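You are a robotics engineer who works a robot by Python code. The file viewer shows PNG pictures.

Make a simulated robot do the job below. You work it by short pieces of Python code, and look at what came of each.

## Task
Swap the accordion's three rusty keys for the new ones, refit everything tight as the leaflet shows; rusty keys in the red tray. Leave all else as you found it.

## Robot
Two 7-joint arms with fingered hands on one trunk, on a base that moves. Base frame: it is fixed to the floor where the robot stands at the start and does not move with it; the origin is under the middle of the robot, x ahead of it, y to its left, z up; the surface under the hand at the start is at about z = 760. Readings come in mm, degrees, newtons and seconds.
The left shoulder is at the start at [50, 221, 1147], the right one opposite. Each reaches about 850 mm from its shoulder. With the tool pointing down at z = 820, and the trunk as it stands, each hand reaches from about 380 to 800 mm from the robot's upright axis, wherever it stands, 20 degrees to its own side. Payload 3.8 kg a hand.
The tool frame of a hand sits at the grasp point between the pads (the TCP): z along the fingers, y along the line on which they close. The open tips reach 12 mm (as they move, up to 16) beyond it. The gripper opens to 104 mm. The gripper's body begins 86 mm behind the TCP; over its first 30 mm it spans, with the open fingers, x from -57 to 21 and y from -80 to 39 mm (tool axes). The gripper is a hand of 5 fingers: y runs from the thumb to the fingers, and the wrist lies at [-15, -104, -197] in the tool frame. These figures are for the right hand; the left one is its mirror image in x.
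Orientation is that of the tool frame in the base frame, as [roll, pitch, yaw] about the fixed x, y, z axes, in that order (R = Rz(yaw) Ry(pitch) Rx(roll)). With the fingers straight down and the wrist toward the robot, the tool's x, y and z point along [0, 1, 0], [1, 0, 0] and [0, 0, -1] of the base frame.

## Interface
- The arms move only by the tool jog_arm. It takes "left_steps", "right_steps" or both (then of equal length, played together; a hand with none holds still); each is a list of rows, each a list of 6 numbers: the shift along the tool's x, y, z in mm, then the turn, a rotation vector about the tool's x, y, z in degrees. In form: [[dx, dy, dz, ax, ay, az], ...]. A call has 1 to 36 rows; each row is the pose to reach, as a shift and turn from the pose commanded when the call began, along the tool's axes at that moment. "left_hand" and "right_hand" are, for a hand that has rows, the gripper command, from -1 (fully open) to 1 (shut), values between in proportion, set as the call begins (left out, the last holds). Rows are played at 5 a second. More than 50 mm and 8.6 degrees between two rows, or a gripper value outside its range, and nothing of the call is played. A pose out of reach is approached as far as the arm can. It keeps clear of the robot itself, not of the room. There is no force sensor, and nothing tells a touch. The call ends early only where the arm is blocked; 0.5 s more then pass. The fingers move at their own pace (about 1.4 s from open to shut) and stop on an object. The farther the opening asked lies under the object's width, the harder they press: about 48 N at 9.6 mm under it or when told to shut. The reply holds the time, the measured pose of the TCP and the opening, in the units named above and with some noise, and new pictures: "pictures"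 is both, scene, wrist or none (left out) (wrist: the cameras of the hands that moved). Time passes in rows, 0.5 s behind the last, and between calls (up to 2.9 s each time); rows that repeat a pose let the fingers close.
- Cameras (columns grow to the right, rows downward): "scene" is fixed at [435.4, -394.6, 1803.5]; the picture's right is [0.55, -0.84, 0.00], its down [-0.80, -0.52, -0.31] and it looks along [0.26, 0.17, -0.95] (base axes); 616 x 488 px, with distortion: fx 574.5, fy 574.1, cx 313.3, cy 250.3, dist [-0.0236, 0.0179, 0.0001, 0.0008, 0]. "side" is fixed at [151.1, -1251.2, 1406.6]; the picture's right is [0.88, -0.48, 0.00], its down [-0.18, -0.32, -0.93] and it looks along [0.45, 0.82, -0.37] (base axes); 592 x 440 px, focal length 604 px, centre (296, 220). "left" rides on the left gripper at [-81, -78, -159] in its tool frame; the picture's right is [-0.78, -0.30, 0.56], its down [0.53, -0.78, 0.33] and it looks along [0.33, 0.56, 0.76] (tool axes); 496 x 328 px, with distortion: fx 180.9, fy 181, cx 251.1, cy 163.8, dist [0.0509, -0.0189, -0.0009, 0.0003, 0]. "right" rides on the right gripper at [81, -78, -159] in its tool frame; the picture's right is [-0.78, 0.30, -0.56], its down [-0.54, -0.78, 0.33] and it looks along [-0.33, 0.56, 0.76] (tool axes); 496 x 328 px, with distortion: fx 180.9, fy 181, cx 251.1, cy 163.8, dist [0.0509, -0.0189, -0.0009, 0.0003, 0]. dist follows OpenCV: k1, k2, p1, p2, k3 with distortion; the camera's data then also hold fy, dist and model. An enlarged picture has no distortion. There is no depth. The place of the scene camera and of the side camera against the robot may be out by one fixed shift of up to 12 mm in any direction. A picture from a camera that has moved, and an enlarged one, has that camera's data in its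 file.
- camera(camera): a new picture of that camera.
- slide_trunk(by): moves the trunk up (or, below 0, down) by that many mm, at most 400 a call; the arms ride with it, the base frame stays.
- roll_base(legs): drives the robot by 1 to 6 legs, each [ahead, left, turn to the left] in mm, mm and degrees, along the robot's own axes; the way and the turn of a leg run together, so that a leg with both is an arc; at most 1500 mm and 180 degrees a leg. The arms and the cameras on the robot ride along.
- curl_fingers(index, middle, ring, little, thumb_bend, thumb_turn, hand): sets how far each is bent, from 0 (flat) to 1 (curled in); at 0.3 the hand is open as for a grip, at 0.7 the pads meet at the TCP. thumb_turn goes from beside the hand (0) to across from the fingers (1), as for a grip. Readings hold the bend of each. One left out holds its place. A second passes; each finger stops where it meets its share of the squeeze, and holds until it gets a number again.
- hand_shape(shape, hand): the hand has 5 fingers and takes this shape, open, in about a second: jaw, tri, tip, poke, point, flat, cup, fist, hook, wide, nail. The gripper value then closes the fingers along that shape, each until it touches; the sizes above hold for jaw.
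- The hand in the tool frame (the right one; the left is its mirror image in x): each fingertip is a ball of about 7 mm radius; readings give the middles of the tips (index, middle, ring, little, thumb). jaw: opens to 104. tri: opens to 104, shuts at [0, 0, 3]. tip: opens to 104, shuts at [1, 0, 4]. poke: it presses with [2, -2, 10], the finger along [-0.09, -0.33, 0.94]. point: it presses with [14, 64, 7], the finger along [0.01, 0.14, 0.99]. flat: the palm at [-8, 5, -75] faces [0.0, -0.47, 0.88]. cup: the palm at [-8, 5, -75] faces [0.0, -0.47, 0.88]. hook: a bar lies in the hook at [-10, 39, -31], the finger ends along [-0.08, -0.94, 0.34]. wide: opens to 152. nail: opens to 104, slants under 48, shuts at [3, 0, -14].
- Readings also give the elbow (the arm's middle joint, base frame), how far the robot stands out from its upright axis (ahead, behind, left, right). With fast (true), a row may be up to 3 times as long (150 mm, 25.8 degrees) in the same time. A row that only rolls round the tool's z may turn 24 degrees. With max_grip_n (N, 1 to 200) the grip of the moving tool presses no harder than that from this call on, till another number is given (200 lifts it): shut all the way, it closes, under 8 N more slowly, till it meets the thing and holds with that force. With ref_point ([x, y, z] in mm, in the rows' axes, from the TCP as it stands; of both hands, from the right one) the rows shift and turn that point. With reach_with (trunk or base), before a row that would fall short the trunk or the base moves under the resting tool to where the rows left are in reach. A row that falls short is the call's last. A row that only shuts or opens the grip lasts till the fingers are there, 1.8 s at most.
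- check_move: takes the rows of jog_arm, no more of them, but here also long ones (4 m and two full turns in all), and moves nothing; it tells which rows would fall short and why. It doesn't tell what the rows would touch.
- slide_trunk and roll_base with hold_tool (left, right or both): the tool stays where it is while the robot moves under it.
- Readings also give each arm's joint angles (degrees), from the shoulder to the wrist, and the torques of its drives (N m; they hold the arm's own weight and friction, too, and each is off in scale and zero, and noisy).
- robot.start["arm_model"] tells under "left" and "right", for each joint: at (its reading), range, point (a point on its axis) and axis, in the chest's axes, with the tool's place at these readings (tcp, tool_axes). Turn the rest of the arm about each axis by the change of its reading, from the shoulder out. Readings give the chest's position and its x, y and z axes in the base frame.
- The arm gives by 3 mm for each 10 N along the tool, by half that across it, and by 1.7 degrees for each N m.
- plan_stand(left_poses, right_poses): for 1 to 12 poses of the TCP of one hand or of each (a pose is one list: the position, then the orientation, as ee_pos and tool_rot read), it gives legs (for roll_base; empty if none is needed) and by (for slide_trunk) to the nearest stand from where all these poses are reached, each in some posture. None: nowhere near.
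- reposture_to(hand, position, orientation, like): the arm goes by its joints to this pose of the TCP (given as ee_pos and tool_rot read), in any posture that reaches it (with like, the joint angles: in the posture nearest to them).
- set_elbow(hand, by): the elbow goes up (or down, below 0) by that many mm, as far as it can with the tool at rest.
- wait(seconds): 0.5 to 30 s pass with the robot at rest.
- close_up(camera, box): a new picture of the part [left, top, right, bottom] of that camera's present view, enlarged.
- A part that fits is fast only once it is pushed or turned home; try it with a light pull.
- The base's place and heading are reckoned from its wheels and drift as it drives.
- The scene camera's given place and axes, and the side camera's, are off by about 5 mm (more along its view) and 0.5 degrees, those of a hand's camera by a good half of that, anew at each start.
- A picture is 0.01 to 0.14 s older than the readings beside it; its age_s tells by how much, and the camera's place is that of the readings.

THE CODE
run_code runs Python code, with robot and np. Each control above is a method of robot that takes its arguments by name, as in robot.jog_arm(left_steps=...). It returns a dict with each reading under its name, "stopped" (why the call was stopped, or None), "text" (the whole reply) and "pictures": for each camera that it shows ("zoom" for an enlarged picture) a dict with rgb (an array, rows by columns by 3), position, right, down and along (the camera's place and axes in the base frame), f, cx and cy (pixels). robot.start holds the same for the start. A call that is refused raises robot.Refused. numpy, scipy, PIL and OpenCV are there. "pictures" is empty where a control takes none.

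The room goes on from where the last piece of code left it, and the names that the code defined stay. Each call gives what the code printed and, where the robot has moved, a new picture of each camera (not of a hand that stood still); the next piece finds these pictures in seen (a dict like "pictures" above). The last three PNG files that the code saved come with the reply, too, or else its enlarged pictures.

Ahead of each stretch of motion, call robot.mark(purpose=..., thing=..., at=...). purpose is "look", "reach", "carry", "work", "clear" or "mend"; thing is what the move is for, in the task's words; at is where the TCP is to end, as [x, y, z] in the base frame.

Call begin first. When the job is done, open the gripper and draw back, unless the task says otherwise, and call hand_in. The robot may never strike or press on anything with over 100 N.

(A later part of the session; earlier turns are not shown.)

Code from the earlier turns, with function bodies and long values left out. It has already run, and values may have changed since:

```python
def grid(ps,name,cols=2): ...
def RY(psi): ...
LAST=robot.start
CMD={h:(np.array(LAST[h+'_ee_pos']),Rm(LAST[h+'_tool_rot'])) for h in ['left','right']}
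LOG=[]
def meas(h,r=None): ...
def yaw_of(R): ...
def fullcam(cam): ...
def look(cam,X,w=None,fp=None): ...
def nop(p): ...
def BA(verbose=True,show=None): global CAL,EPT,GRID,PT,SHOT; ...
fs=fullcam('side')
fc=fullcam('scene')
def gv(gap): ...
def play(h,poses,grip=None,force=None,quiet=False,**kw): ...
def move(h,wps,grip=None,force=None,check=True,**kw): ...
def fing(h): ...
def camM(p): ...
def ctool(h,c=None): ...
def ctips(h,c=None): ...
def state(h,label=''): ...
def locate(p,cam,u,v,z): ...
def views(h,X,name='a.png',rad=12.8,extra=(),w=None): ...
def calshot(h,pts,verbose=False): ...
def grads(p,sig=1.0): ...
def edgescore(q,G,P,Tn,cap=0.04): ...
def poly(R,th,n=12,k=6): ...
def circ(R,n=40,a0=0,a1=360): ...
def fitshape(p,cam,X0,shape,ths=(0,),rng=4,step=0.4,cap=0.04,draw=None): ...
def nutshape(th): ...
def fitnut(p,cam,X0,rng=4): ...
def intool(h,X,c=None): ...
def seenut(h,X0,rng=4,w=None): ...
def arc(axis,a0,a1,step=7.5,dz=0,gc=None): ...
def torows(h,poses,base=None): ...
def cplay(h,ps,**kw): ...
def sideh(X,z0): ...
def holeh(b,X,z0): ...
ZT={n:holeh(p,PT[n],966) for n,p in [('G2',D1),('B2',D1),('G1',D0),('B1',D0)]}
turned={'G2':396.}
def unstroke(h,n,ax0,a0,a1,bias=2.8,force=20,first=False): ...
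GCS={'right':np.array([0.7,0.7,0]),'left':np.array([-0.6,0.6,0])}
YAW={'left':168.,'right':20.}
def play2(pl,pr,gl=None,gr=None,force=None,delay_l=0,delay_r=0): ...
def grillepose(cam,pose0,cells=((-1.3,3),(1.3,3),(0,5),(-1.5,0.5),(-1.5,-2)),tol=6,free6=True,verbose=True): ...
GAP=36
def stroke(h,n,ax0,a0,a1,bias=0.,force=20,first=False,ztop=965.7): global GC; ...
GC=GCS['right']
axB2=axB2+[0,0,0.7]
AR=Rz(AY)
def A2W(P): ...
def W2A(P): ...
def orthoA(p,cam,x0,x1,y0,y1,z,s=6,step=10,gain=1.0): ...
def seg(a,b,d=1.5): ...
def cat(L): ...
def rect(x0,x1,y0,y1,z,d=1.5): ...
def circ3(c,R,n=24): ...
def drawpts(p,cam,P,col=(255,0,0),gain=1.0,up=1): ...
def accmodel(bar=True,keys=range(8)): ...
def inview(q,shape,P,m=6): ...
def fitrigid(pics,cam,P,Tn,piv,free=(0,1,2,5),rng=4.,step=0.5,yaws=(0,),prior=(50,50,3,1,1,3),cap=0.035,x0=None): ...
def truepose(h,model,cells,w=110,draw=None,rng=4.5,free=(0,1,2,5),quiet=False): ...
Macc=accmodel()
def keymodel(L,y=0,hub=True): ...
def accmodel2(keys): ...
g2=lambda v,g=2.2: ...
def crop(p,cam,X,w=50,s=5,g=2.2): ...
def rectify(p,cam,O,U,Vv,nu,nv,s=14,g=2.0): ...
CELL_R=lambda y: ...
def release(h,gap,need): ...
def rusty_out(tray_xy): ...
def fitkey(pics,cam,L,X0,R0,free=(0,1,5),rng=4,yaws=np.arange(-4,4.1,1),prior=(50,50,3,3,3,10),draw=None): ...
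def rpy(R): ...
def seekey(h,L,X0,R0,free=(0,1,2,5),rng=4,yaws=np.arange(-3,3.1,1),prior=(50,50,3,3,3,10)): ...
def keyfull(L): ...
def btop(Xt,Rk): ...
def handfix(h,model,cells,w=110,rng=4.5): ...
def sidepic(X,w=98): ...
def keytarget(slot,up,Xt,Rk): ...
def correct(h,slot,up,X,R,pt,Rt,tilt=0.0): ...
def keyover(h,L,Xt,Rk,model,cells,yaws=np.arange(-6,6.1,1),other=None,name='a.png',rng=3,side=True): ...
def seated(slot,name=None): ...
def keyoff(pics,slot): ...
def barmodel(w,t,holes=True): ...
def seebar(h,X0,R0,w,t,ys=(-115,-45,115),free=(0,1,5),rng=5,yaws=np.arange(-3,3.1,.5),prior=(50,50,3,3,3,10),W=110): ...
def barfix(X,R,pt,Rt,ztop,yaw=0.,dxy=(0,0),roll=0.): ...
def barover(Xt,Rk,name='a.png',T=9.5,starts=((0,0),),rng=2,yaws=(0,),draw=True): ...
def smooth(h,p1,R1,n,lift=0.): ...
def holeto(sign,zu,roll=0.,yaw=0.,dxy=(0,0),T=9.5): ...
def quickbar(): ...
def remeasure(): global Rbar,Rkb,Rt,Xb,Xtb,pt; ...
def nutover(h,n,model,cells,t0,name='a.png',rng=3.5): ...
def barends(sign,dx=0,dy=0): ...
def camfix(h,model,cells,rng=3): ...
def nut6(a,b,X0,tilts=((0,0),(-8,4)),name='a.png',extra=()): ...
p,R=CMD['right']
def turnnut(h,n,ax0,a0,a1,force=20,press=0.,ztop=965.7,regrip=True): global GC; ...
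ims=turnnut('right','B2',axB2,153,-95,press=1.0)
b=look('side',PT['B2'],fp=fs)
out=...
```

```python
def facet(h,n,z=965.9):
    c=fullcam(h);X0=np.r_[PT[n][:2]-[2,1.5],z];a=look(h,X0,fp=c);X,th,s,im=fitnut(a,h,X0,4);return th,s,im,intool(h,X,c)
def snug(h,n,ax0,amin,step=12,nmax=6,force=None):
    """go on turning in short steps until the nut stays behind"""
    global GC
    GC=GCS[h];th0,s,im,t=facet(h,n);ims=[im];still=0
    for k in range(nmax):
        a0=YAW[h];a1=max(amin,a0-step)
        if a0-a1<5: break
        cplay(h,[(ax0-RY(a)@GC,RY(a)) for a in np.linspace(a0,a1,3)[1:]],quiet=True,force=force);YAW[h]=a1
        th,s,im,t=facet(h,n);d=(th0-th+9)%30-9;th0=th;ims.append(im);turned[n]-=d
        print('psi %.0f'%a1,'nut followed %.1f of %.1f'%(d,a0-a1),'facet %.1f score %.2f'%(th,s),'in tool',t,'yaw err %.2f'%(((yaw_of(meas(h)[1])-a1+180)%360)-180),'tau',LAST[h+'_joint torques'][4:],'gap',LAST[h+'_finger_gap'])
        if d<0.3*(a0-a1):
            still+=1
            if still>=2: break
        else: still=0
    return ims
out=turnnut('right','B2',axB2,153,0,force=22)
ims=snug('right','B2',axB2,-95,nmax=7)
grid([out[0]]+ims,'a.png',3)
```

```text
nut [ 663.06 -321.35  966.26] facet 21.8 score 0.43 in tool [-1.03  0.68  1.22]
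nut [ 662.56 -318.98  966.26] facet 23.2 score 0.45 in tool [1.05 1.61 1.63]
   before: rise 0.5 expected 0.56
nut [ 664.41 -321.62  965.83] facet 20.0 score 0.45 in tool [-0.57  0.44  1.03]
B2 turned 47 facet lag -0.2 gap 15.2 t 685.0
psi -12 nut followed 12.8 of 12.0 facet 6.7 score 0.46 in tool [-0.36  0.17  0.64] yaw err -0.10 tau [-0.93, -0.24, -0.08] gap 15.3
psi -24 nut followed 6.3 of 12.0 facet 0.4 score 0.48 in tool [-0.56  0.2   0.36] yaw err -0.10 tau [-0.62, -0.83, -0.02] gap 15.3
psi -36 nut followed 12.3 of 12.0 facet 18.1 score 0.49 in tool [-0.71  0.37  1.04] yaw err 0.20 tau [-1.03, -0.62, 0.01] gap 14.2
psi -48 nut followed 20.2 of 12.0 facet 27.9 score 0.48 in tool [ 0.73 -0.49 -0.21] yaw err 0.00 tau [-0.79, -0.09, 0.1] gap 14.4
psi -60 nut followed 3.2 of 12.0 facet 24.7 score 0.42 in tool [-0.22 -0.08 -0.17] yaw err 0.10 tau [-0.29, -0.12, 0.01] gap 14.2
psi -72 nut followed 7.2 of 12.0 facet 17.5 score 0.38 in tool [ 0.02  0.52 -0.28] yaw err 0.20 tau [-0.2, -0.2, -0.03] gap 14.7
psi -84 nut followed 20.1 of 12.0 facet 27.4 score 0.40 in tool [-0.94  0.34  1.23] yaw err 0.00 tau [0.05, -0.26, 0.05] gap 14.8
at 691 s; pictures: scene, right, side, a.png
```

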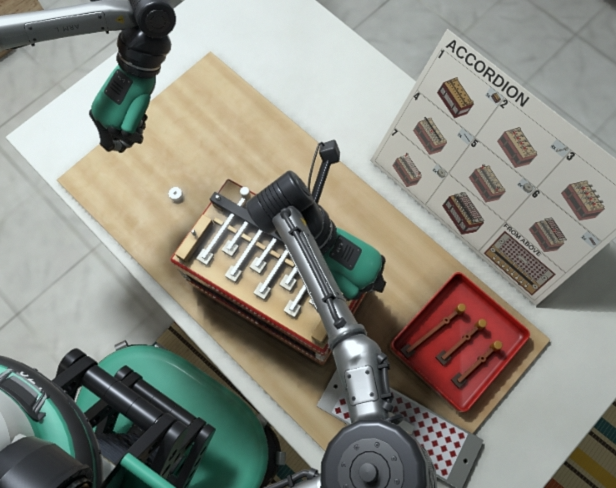

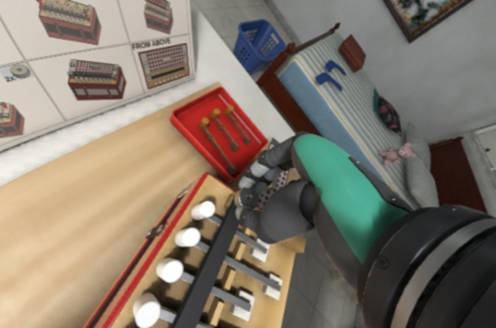

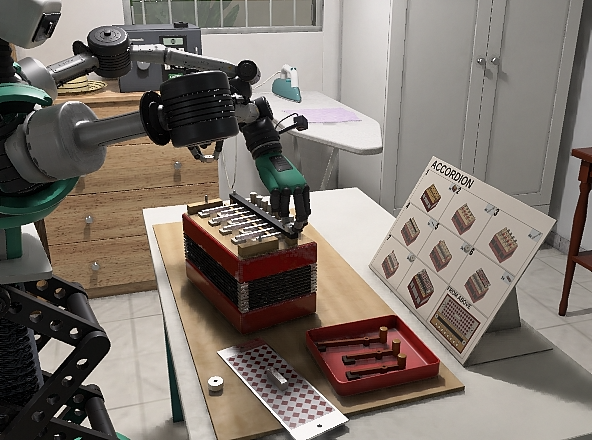

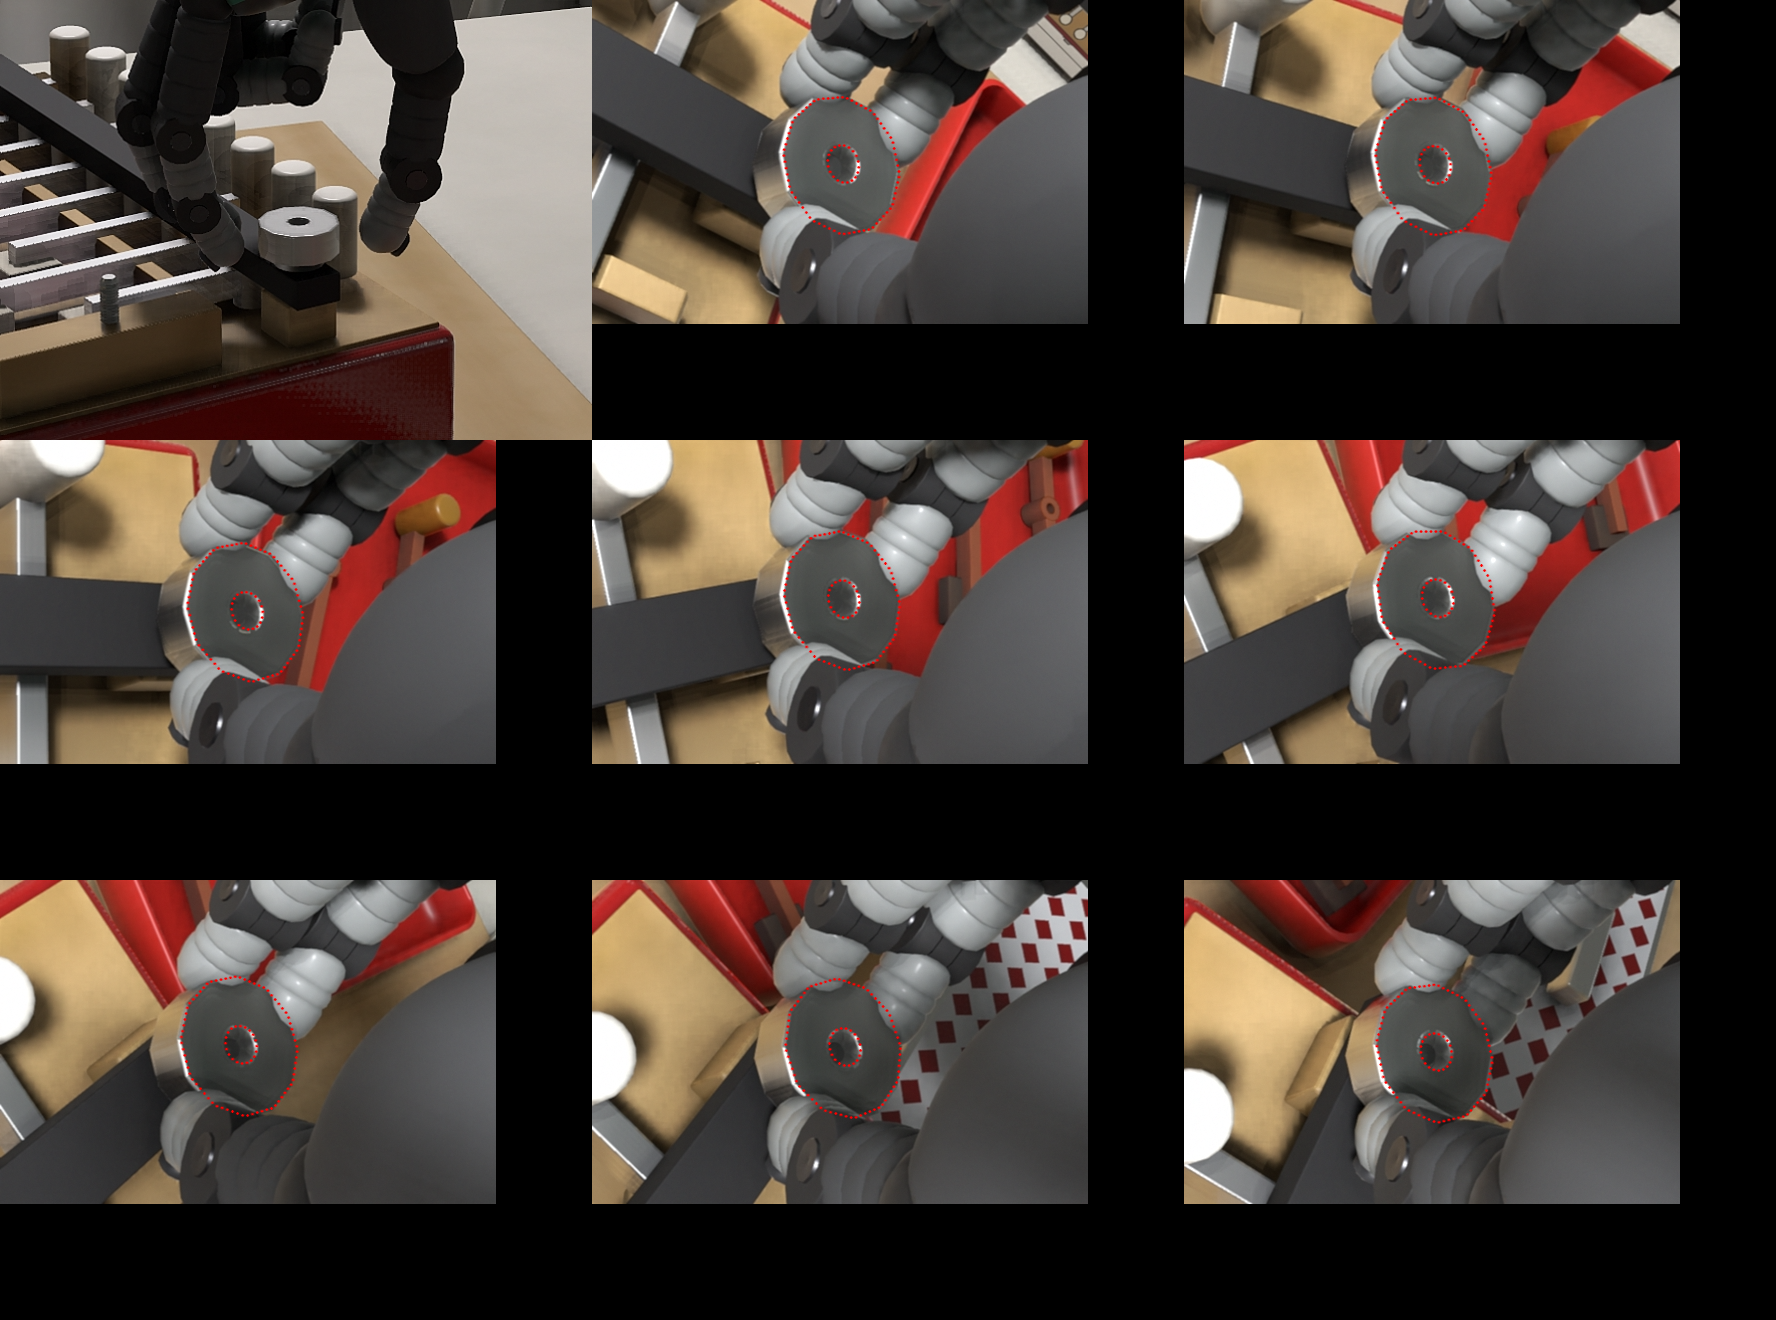

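```python
def regrip(h,n,ax0,a0,force):
    global GC
    GC=GCS[h];z=CMD[h][0][2]
    play(h,[CMD[h]],grip=gv(GAP),quiet=True)
    print('let go: facet %.1f'%facet(h,n)[0])
    cplay(h,arc(np.r_[ax0[:2],z],YAW[h],a0,step=14,dz=ax0[2]-z),quiet=True);YAW[h]=a0
    th,s,im,t=facet(h,n);b=look('side',PT[n],fp=fs);z0=holeh(b,PT[n],966)
    print('open: facet %.1f'%th,'in tool',t,'rise',None if z0 is None else round(z0-ZT[n],2))
    if np.linalg.norm((t-GC)[:2])>3.2: raise RuntimeError('off centre')
    play(h,[CMD[h]],grip=1.0,force=force,quiet=True)
    return b['rgb']
b=regrip('right','B2',axB2,20,22)
ims=snug('right','B2',axB2,-95,step=14,nmax=6)
grid([b]+ims,'a.png',3)
```

```text
let go: facet 24.7
open: facet 28.9 in tool [-0.08  0.18 -0.25] rise -0.13
psi 6 nut followed 5.5 of 14.0 facet 24.5 score 0.51 in tool [-1.41  0.79  0.35] yaw err 0.10 tau [-0.74, 0.06, -0.06] gap 17.4
psi -8 nut followed 9.5 of 14.0 facet 15.0 score 0.52 in tool [-0.19  0.65 -1.15] yaw err 0.10 tau [-0.85, -0.17, 0.02] gap 15.3
psi -22 nut followed 16.4 of 14.0 facet 28.6 score 0.50 in tool [-0.85  0.72  0.16] yaw err 0.10 tau [-1.15, -0.53, 0.11] gap 14.8
psi -36 nut followed 6.9 of 14.0 facet 21.8 score 0.51 in tool [-1.14  0.38 -0.72] yaw err 0.40 tau [-0.89, -1.03, 0.15] gap 14.7
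psi -50 nut followed 9.6 of 14.0 facet 12.2 score 0.49 in tool [-2.12  0.4  -0.57] yaw err 0.50 tau [-0.44, -1.91, 0.03] gap 14.8
psi -64 nut followed 8.8 of 14.0 facet 3.4 score 0.41 in tool [-3.    1.14 -0.04] yaw err 0.70 tau [-0.06, -2.23, 0.15] gap 15.2
at 703 s; pictures: scene, right, side, a.png
```

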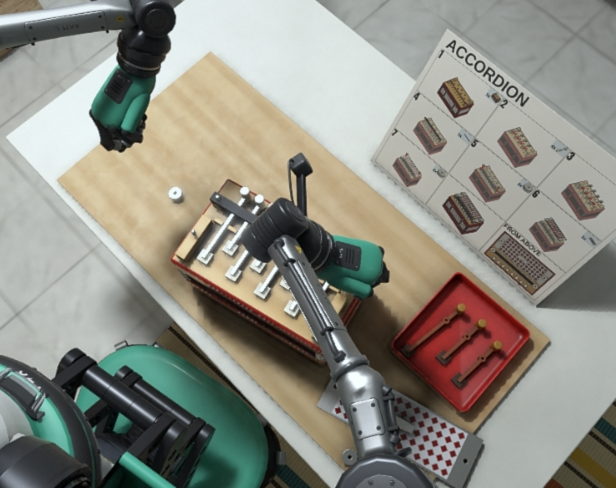

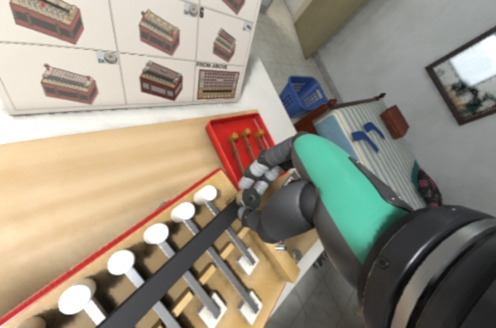

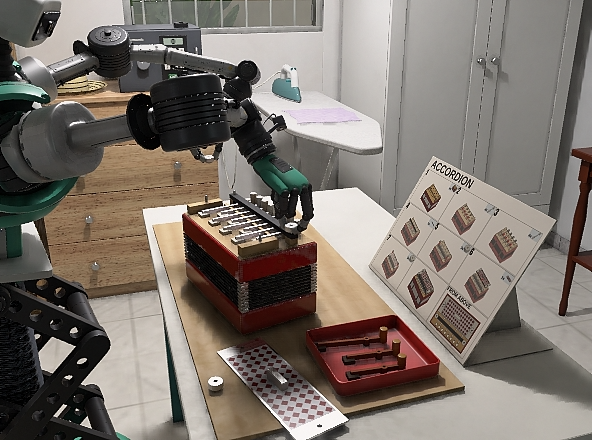

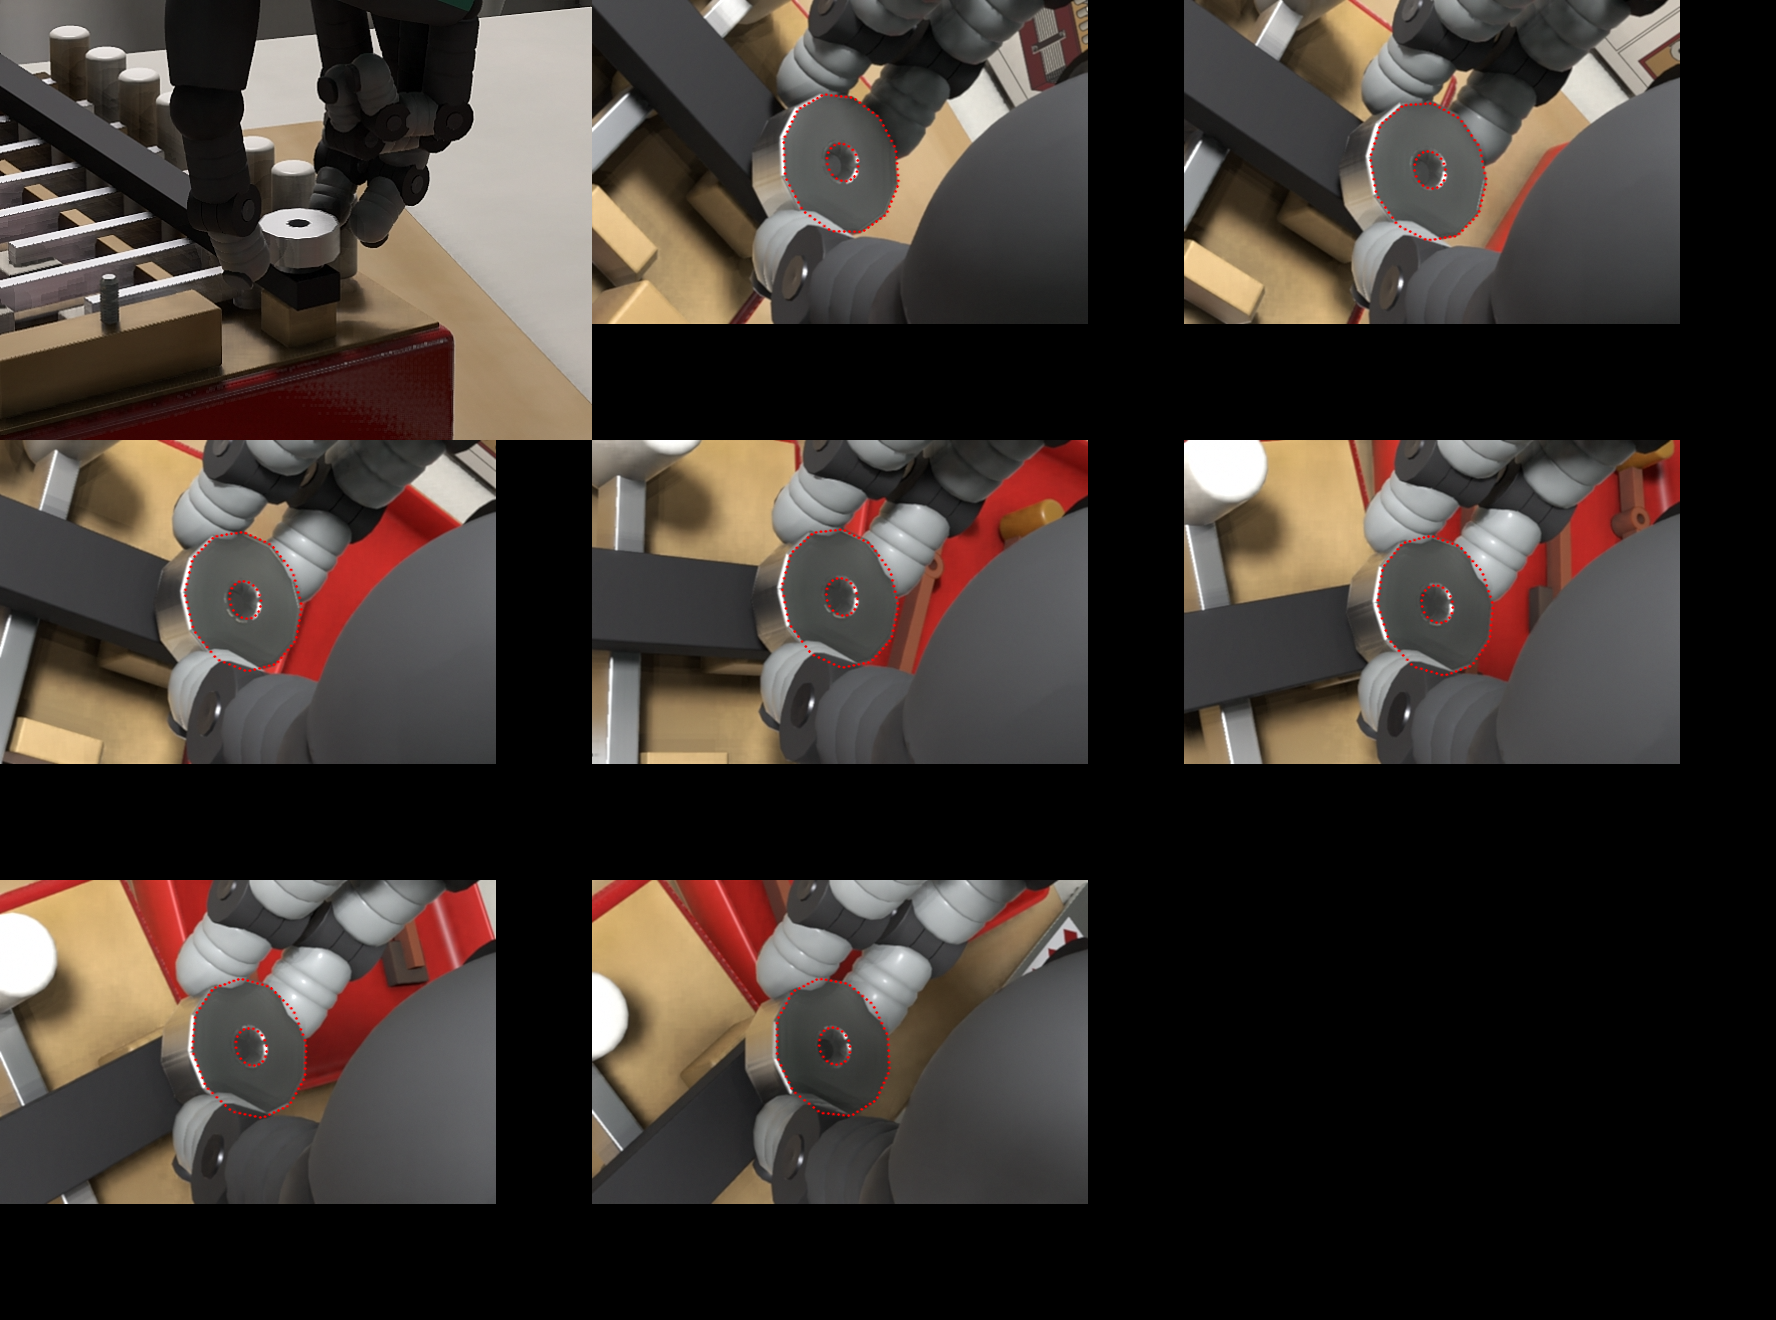

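```python
def accmoved(name='a.png',model=None):
    model=model or Macc
    P=A2W(model[0]);Tn=model[1]@AR.T
    ps=[sidepic(A2W([-30,y,945])) for y in(80,-70)]
    for x in([-60,90,941],[-70,-60,941]):
        q=look('scene',A2W(x),fp=fc,w=102);q['cam']='scene';ps.append(q)
    x,s,fn,Rr=fitrigid(ps,'id',P,Tn,A2W([0,0,945]),free=(0,1,5),rng=3,yaws=(-1,0,1))
    print('accordion shift',x[:2],'yaw %.2f'%x[5],'score %.2f'%s)
    grid([drawpts(p,p['cam'],fn(P),gain=1.4) for p in ps],name,2);return x
accmoved();fing('right')
for r in LOG[-9:]: print(r['clock'],r['right_joint torques'],r['right_fingertips'][0],r['right_fingertips'][1],r['right_fingertips'][4])
```

```text
accordion shift [0.44 0.27] yaw -0.11 score 0.71
right tri tips [[8.8, 13.2, 3.0], [-9.8, 13.9, 3.8], [-25.4, -3.8, -66.1], [-37.0, -5.4, -70.7], [-2.3, -16.5, 2.1]] bend [0.66, 0.64, 1.0, 1.0, 0.62, 1.0] elbow [430.5, -492.4, 1233.8] q [120.0, 48.3, -116.9, 113.0, 70.1, -97.1, 125.0] tau [11.32, -0.68, 5.88, -1.51, -0.06, -2.23, 0.15]
692.9 [12.75, -0.91, 6.24, -1.95, -0.48, -0.69, 0.03] [9.5, 24.5, 4.2] [-9.0, 25.7, 4.1] [-0.1, -26.5, 1.7]
695.9 [8.49, -3.52, 7.35, -0.83, -0.34, 0.65, 0.05] [9.5, 24.5, 4.2] [-10.0, 24.9, 3.4] [-0.1, -26.5, 1.7]
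697.6 [8.77, -3.9, 7.53, -1.36, -0.45, 0.39, -0.02] [8.9, 14.9, 4.4] [-10.5, 14.7, 4.1] [0.8, -17.4, 3.3]
698.5 [10.09, -3.49, 7.74, -2.02, -0.74, 0.06, -0.06] [8.0, 14.3, 4.2] [-10.5, 14.7, 4.1] [-2.7, -17.6, 2.2]
700.1 [10.96, -2.47, 8.27, -1.45, -0.85, -0.17, 0.02] [9.7, 14.6, 3.9] [-10.5, 14.2, 4.0] [-1.9, -16.5, 1.6]
700.9 [10.98, -2.69, 8.14, -2.73, -1.15, -0.53, 0.11] [9.7, 13.9, 3.1] [-10.5, 14.2, 4.0] [-0.8, -16.6, 1.6]
701.6 [10.6, -1.49, 6.83, -2.6, -0.89, -1.03, 0.15] [8.6, 13.1, 3.6] [-10.5, 14.2, 4.0] [-2.3, -16.3, 2.2]
702.3 [11.73, -1.29, 6.04, -2.46, -0.44, -1.91, 0.03] [8.6, 13.1, 3.6] [-9.8, 13.9, 3.8] [-2.3, -16.5, 2.1]
703.1 [11.32, -0.68, 5.88, -1.51, -0.06, -2.23, 0.15] [8.8, 13.2, 3.0] [-9.8, 13.9, 3.8] [-2.3, -16.5, 2.1]
at 703 s; pictures: a.png
```

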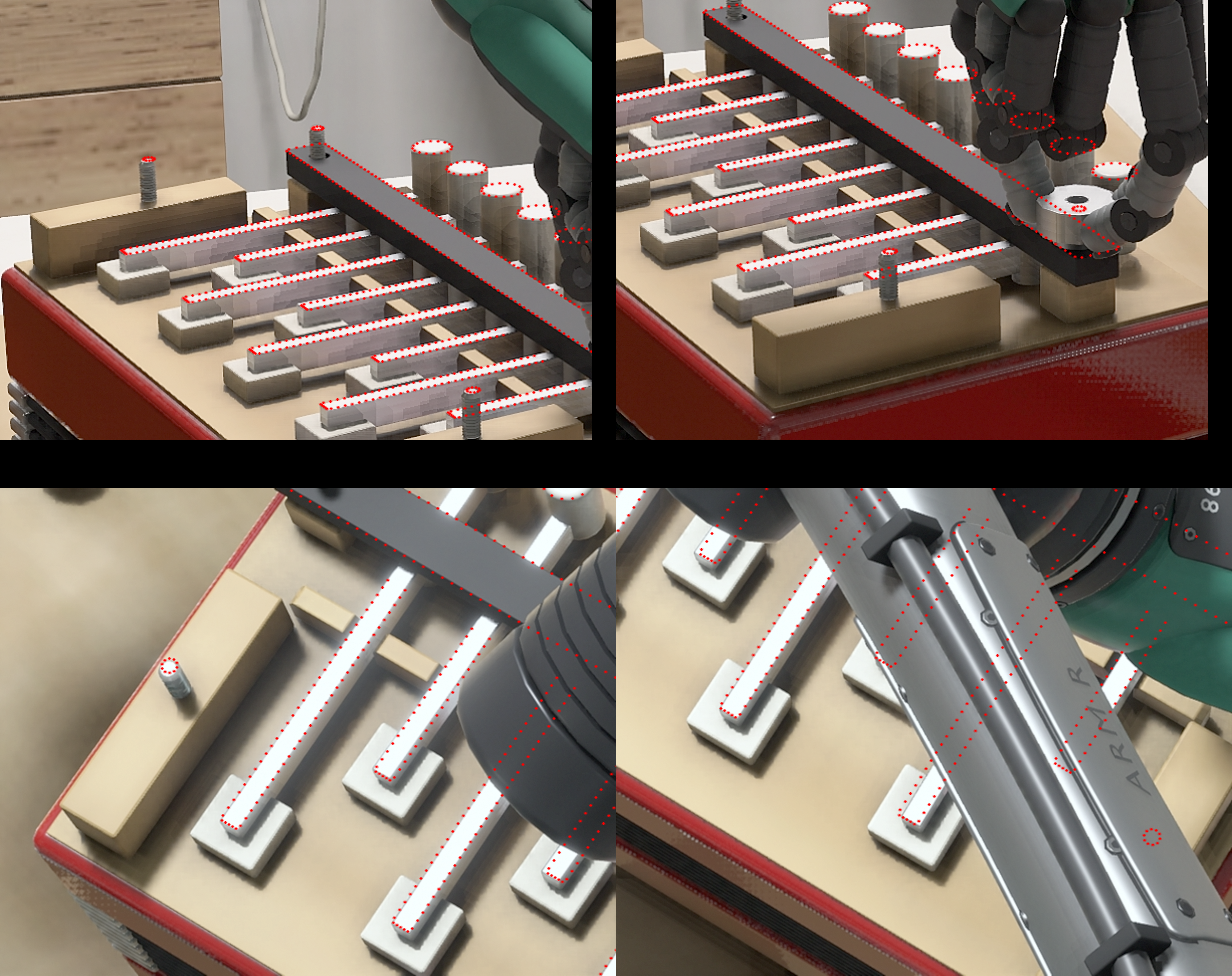

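```python
ims=snug('right','B2',axB2,-95,step=14,nmax=2)
grid(ims,'b.png',3);accmoved()
```

```text
psi -78 nut followed 16.0 of 14.0 facet 17.5 score 0.19 in tool [ 2.08 -7.18 -1.05] yaw err -0.10 tau [0.94, -1.02, -0.24] gap 9.5
psi -92 nut followed 10.8 of 14.0 facet 6.6 score 0.25 in tool [-1.52 -7.79  1.43] yaw err -0.30 tau [1.52, 0.35, -0.2] gap 5.3
accordion shift [-1.66 -0.89] yaw -1.09 score 0.76
at 705 s; pictures: scene, right, left, side, b.png, a.png
```

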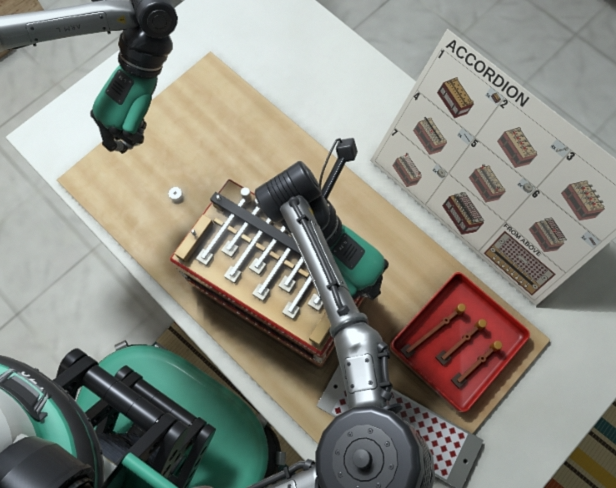

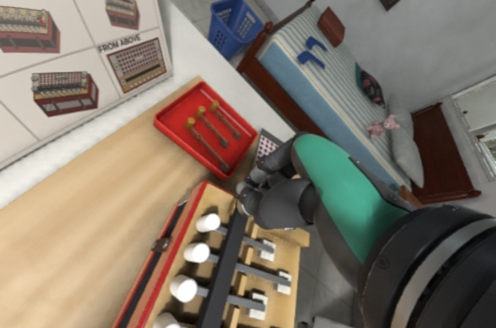

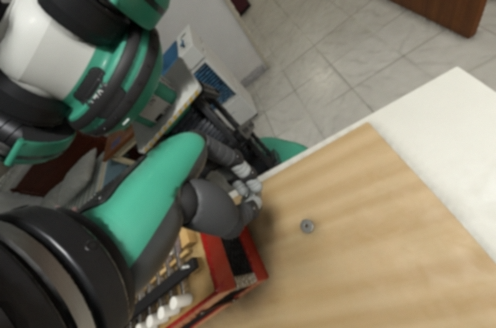

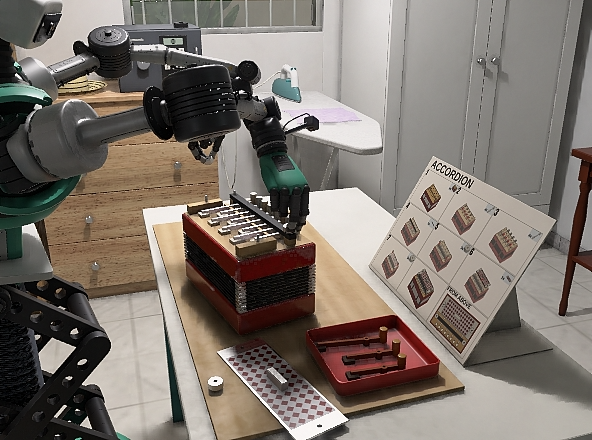

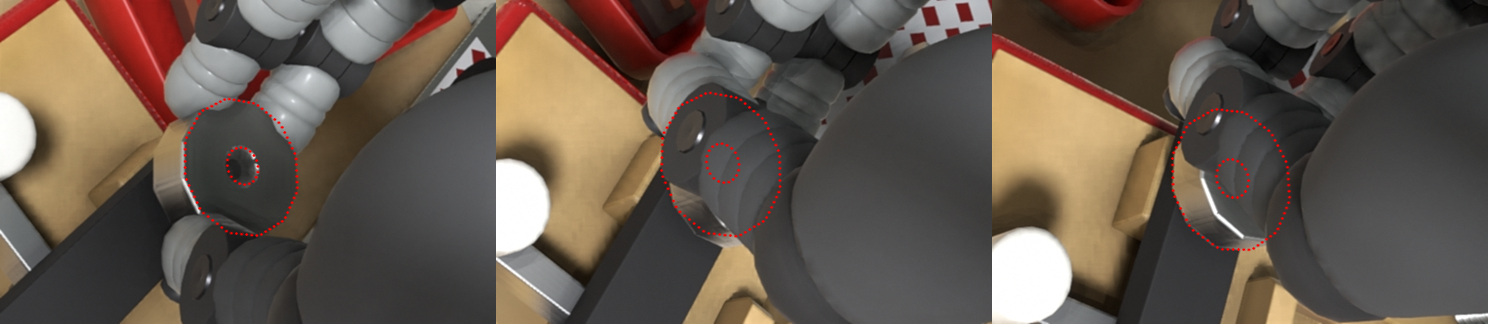

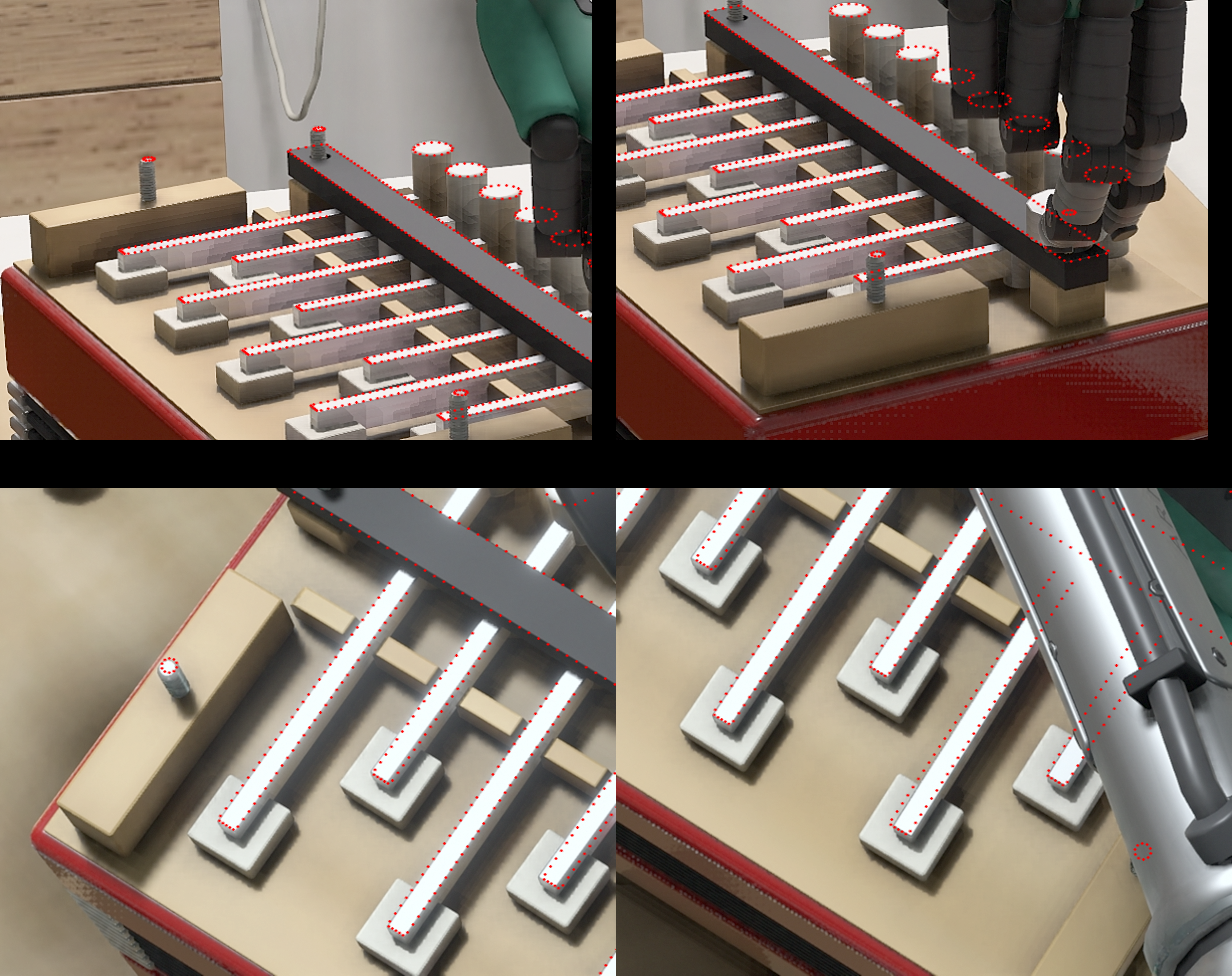

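```python
fing('left');fing('right')
prev=None
for r in LOG[-90:]:
    s=(r['left_fingertips'][0],r['left_fingertips'][1],r['left_fingertips'][4],r['left_finger_gap'])
    if s[:3]!=prev: print(r['clock'],s)
    prev=s[:3]
c=fullcam('left');pt,Rt=ctool('left',c)
a=look('left',pt,fp=c,w=83);b=look('side',pt,fp=fs);d=look('right',np.r_[PT['B2'][:2],966],w=83)
grid([drawpts(a,'left',[pt],gain=1.4),drawpts(b,'side',[pt],gain=1.6),drawpts(d,'right',[pt],gain=1.6)],'a.png',3)
```

```text
left tri tips [[-9.4, 9.8, 3.2], [9.3, 16.5, 5.0], [24.5, -3.9, -66.0], [36.0, -6.6, -70.0], [-1.3, -7.7, -0.4]] bend [0.7, 0.62, 1.0, 1.0, 0.66, 1.0] elbow [500.8, 236.7, 1238.5] q [116.4, 22.5, -118.4, 65.6, -46.5, 112.5, 30.2] tau [16.25, -0.33, 5.87, -3.41, 0.46, 0.82, -0.1]
right tri tips [[6.2, 5.7, 3.2], [-15.1, 8.3, 4.0], [-25.4, -3.8, -66.1], [-37.0, -5.4, -70.7], [10.5, 5.2, -2.9]] bend [0.7, 0.69, 1.0, 1.0, 0.73, 0.98] elbow [456.4, -457.4, 1238.7] q [119.1, 39.6, -117.5, 100.3, 84.4, -106.6, 146.5] tau [11.89, -4.16, 7.69, 1.3, 1.52, 0.35, -0.2]
525.4 ([-0.3, 20.1, 4.8], [7.7, -3.5, -48.3], [-0.1, -20.7, 2.1], 27.7)
527.4 ([-2.9, 9.3, 3.7], [8.7, -3.6, -52.1], [0.2, -14.0, 1.9], 11.6)
529.0 ([-1.0, 8.6, 2.5], [8.2, -3.0, -57.9], [0.2, -14.0, 1.9], 11.1)
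533.5 ([-0.4, 10.0, 4.4], [8.2, -3.0, -57.9], [-1.1, -14.3, 1.8], 10.4)
537.2 ([-0.4, 10.0, 4.4], [8.2, -3.0, -57.9], [-1.3, -12.6, 2.0], 10.4)
539.4 ([0.7, 20.0, 4.4], [8.5, -3.8, -51.0], [0.5, -21.1, 3.2], 26.4)
543.9 ([0.7, 20.0, 4.4], [9.4, -3.8, -47.2], [0.5, -21.1, 3.2], 26.5)
546.7 ([-1.2, 8.4, 4.5], [8.7, -2.9, -51.2], [0.6, -10.6, 2.7], 4.7)
548.2 ([-2.0, 7.5, 4.1], [8.8, -2.0, -58.6], [-0.1, -11.7, 2.4], 4.1)
549.9 ([0.0, 22.0, 4.5], [8.0, -3.3, -49.2], [0.4, -22.7, 2.9], 29.4)
552.4 ([0.0, 22.0, 4.5], [8.2, -4.2, -47.7], [0.4, -22.7, 2.9], 29.4)
559.3 ([-0.9, 11.6, 3.9], [7.7, -3.3, -52.0], [-0.4, -13.3, 2.4], 12.1)
560.8 ([-0.9, 11.6, 3.9], [7.4, -2.4, -59.2], [-0.4, -13.3, 2.4], 11.7)
565.3 ([-3.2, 10.9, 3.6], [7.4, -2.4, -59.2], [2.6, -13.5, 1.8], 12.0)
566.8 ([-3.2, 10.9, 3.6], [7.4, -2.4, -59.2], [-1.6, -13.0, 3.5], 12.2)
570.2 ([-3.2, 10.9, 3.6], [7.4, -2.4, -59.2], [-3.7, -13.9, 2.7], 12.2)
572.0 ([-1.4, 12.7, 3.9], [7.4, -2.4, -59.2], [-4.2, -13.0, 3.0], 10.8)
573.8 ([-3.3, 11.1, 3.5], [7.4, -2.4, -59.2], [2.0, -13.0, 2.1], 11.8)
575.8 ([-1.5, 14.0, 4.0], [7.4, -2.4, -59.2], [-1.2, -13.3, 2.8], 11.1)
577.5 ([-1.5, 14.0, 4.0], [7.4, -2.4, -59.2], [0.0, -14.4, 1.8], 12.8)
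583.5 ([-0.9, 12.2, 4.6], [7.4, -2.4, -59.2], [-0.2, -14.8, 2.4], 13.3)
584.8 ([-0.2, 16.8, 3.8], [7.8, -4.5, -51.8], [0.5, -17.0, 2.7], 19.0)
586.5 ([-0.2, 16.8, 3.8], [9.0, -3.4, -47.3], [-0.8, -18.2, 2.7], 19.5)
587.4 ([-8.8, 55.9, 4.3], [9.0, 55.0, 4.2], [-0.3, -57.9, 2.0], 95.2)
588.3 ([-8.4, 55.0, 4.5], [10.1, 58.4, 4.3], [-1.5, -59.0, 1.9], 96.5)
592.6 ([-7.7, 26.3, 4.0], [9.0, 25.6, 4.0], [-0.3, -26.7, 2.6], 38.7)
595.3 ([-8.1, 14.8, 4.4], [8.6, 15.3, 2.7], [-1.0, -17.3, 2.0], 19.2)
596.7 ([-8.0, 14.9, 3.7], [9.3, 16.0, 3.6], [0.0, -17.2, 2.8], 16.7)
600.4 ([-8.6, 13.4, 4.4], [7.7, 15.4, 3.7], [-1.1, -16.2, 3.5], 16.0)
601.5 ([-9.9, 13.2, 4.6], [7.7, 15.4, 3.7], [-1.1, -16.2, 3.5], 15.9)
603.0 ([-7.8, 16.0, 3.7], [10.2, 15.4, 3.0], [-2.4, -16.8, 3.4], 16.7)
603.9 ([-7.8, 16.0, 3.7], [9.6, 14.6, 4.0], [-0.8, -16.2, 3.3], 17.6)
604.6 ([-7.8, 13.2, 3.4], [9.2, 16.1, 2.4], [0.1, -17.1, 3.1], 17.6)
606.1 ([-7.8, 13.2, 3.4], [8.6, 16.5, 4.1], [2.0, -17.7, 2.7], 17.7)
606.8 ([-9.0, 12.4, 4.0], [8.4, 16.3, 3.8], [2.0, -17.7, 2.7], 16.9)
608.1 ([-9.0, 12.9, 2.8], [8.9, 16.1, 3.5], [0.7, -16.2, 2.3], 16.8)
615.3 ([-8.1, 13.4, 3.7], [8.5, 15.7, 3.0], [-0.1, -17.0, 3.2], 16.9)
629.7 ([-8.4, 13.4, 4.0], [8.5, 15.7, 3.0], [-0.1, -17.0, 3.2], 16.6)
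635.4 ([-9.2, 13.5, 3.1], [10.3, 14.5, 4.4], [-2.0, -16.4, 2.7], 16.6)
636.9 ([-10.4, 14.5, 2.8], [9.6, 16.1, 4.6], [0.6, -16.3, 1.7], 17.4)
644.0 ([-9.2, 13.2, 2.3], [8.3, 15.5, 3.2], [0.6, -16.3, 1.7], 17.5)
649.8 ([-8.2, 12.9, 4.0], [9.6, 14.6, 3.1], [0.6, -16.3, 1.7], 17.3)
651.1 ([-8.2, 12.9, 4.0], [9.1, 15.8, 2.7], [1.1, -18.2, 2.3], 17.3)
658.2 ([-8.1, 12.8, 3.5], [9.1, 15.8, 2.7], [-0.3, -16.7, 3.5], 18.1)
659.5 ([-8.4, 13.4, 3.5], [9.1, 15.8, 2.7], [-0.3, -16.7, 3.5], 17.7)
663.8 ([-9.1, 12.7, 3.3], [8.3, 16.0, 2.9], [1.0, -16.9, 3.2], 17.6)
665.3 ([-9.1, 12.7, 3.3], [8.3, 16.0, 2.9], [1.1, -17.7, 3.0], 17.7)
672.6 ([-8.7, 14.2, 3.8], [9.1, 16.2, 3.4], [1.1, -17.7, 3.0], 17.8)
686.7 ([-7.6, 12.3, 4.0], [8.0, 15.5, 3.0], [-0.1, -18.7, 2.8], 17.6)
687.6 ([-8.2, 13.5, 2.1], [9.2, 15.6, 3.2], [-0.6, -17.3, 2.9], 18.0)
692.9 ([-8.2, 13.5, 2.1], [7.9, 15.9, 3.4], [-0.6, -17.3, 2.9], 17.2)
695.9 ([-9.1, 13.8, 4.4], [9.6, 14.4, 4.1], [-1.4, -16.7, 3.6], 16.0)
697.6 ([-8.2, 12.9, 3.8], [8.9, 15.9, 4.1], [0.7, -17.9, 3.5], 15.8)
703.1 ([-9.3, 13.6, 4.0], [8.9, 15.9, 4.1], [0.7, -17.9, 3.5], 16.3)
703.9 ([-7.6, 10.3, 2.6], [8.6, 15.0, 4.1], [0.3, -13.3, 1.8], 14.9)
704.9 ([-9.4, 9.8, 3.2], [9.3, 16.5, 5.0], [-1.3, -7.7, -0.4], 12.1)
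at 705 s; pictures: a.png
```

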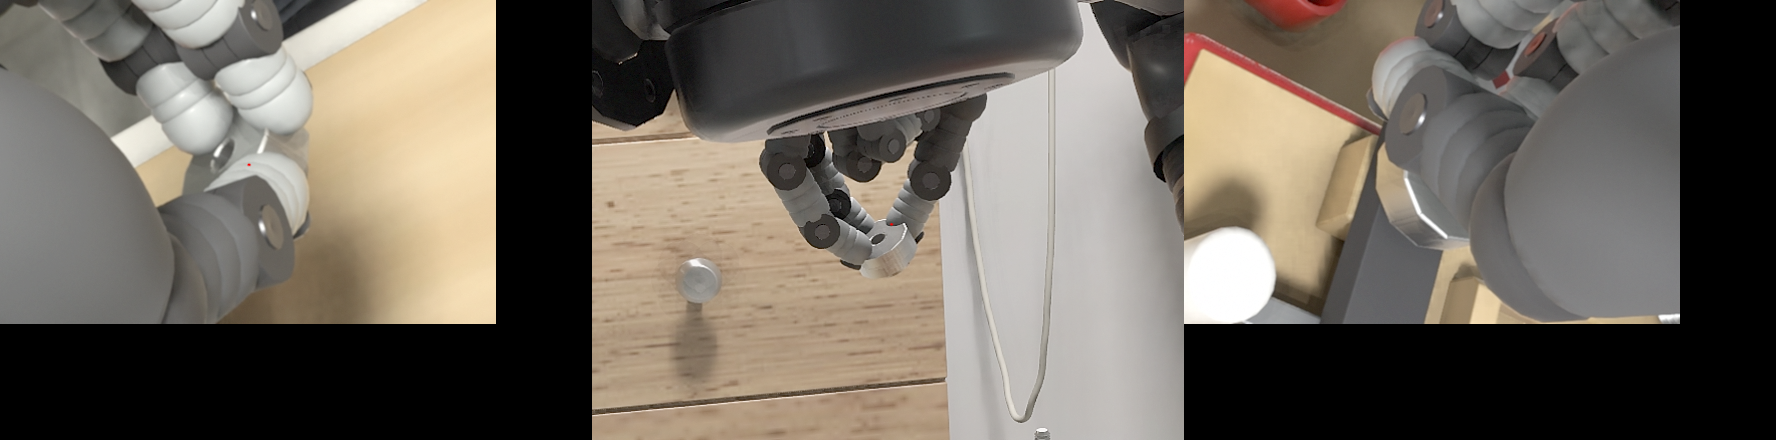

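```python
a=look('left',pt+Rt@[0,0,8],fp=c,w=50);b=look('side',pt+Rt@[0,0,5],fp=fs,w=40);d=look('scene',pt,fp=fc,w=50)
T_=ctips('left',c)[[0,1,4]]
grid([drawpts(a,'left',T_,gain=1.2,up=1.3),drawpts(b,'side',T_,gain=1.6),drawpts(d,'scene',T_,gain=1.8)],'a.png',3);print(pt,T_)
```

```text
[ 663.15   93.74 1000.49] [[ 654.74  104.4   997.32]
 [ 645.51   86.81  995.54]
 [ 670.96   93.96 1000.87]]
at 705 s; pictures: a.png
```

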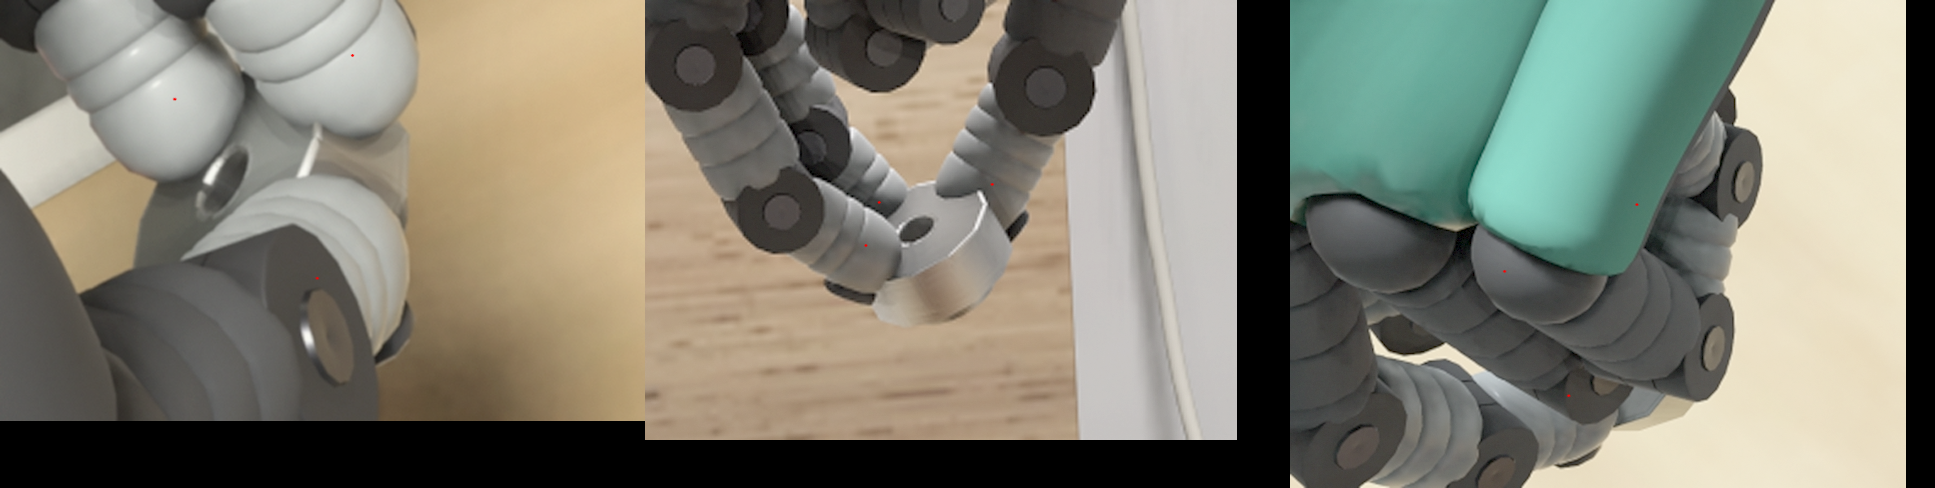

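```python
p,R=CMD['left']
ps=[(np.array([672,115,930.]),R),(np.array([690,143,845.]),R),(np.array([696,150,812.]),R),(np.array([696,150,802.]),R),(np.array([696,150,798.]),R)]
robot.mark(purpose='mend',thing='bar nut (left)',at=[696,150,798])
play('left',ps,force=7,fast=True);fing('left')
c=fullcam('left');pt,Rt=ctool('left',c);T_=ctips('left',c)[[0,1,4]]
a=look('left',pt+Rt@[0,0,12],fp=c,w=70);d=look('scene',pt,fp=fc,w=80)
grid([drawpts(a,'left',T_,gain=1.2,up=1.3),drawpts(d,'scene',T_,gain=1.5)],'a.png',3);print(pt)
```

```text
left pos [698.5 148.  795.8] yaw 172.00 err [ 2.5 -2.  -2.2] [ 0.28 -0.14 -0.  ] gap 13.1 stopped None t 707.0
left tri tips [[-8.1, 8.4, 3.3], [9.7, 14.5, 4.7], [24.5, -3.9, -66.0], [36.0, -6.6, -70.0], [-1.4, -9.2, 0.7]] bend [0.7, 0.63, 1.0, 1.0, 0.65, 1.0] elbow [513.5, 189.5, 1107.1] q [90.4, 13.3, -122.6, 35.6, -58.3, 102.1, 9.9] tau [18.07, 0.25, 3.35, -2.92, 0.23, 0.82, -0.06]
[701.29 149.88 792.26]
at 707 s; pictures: scene, right, left, side, a.png
```

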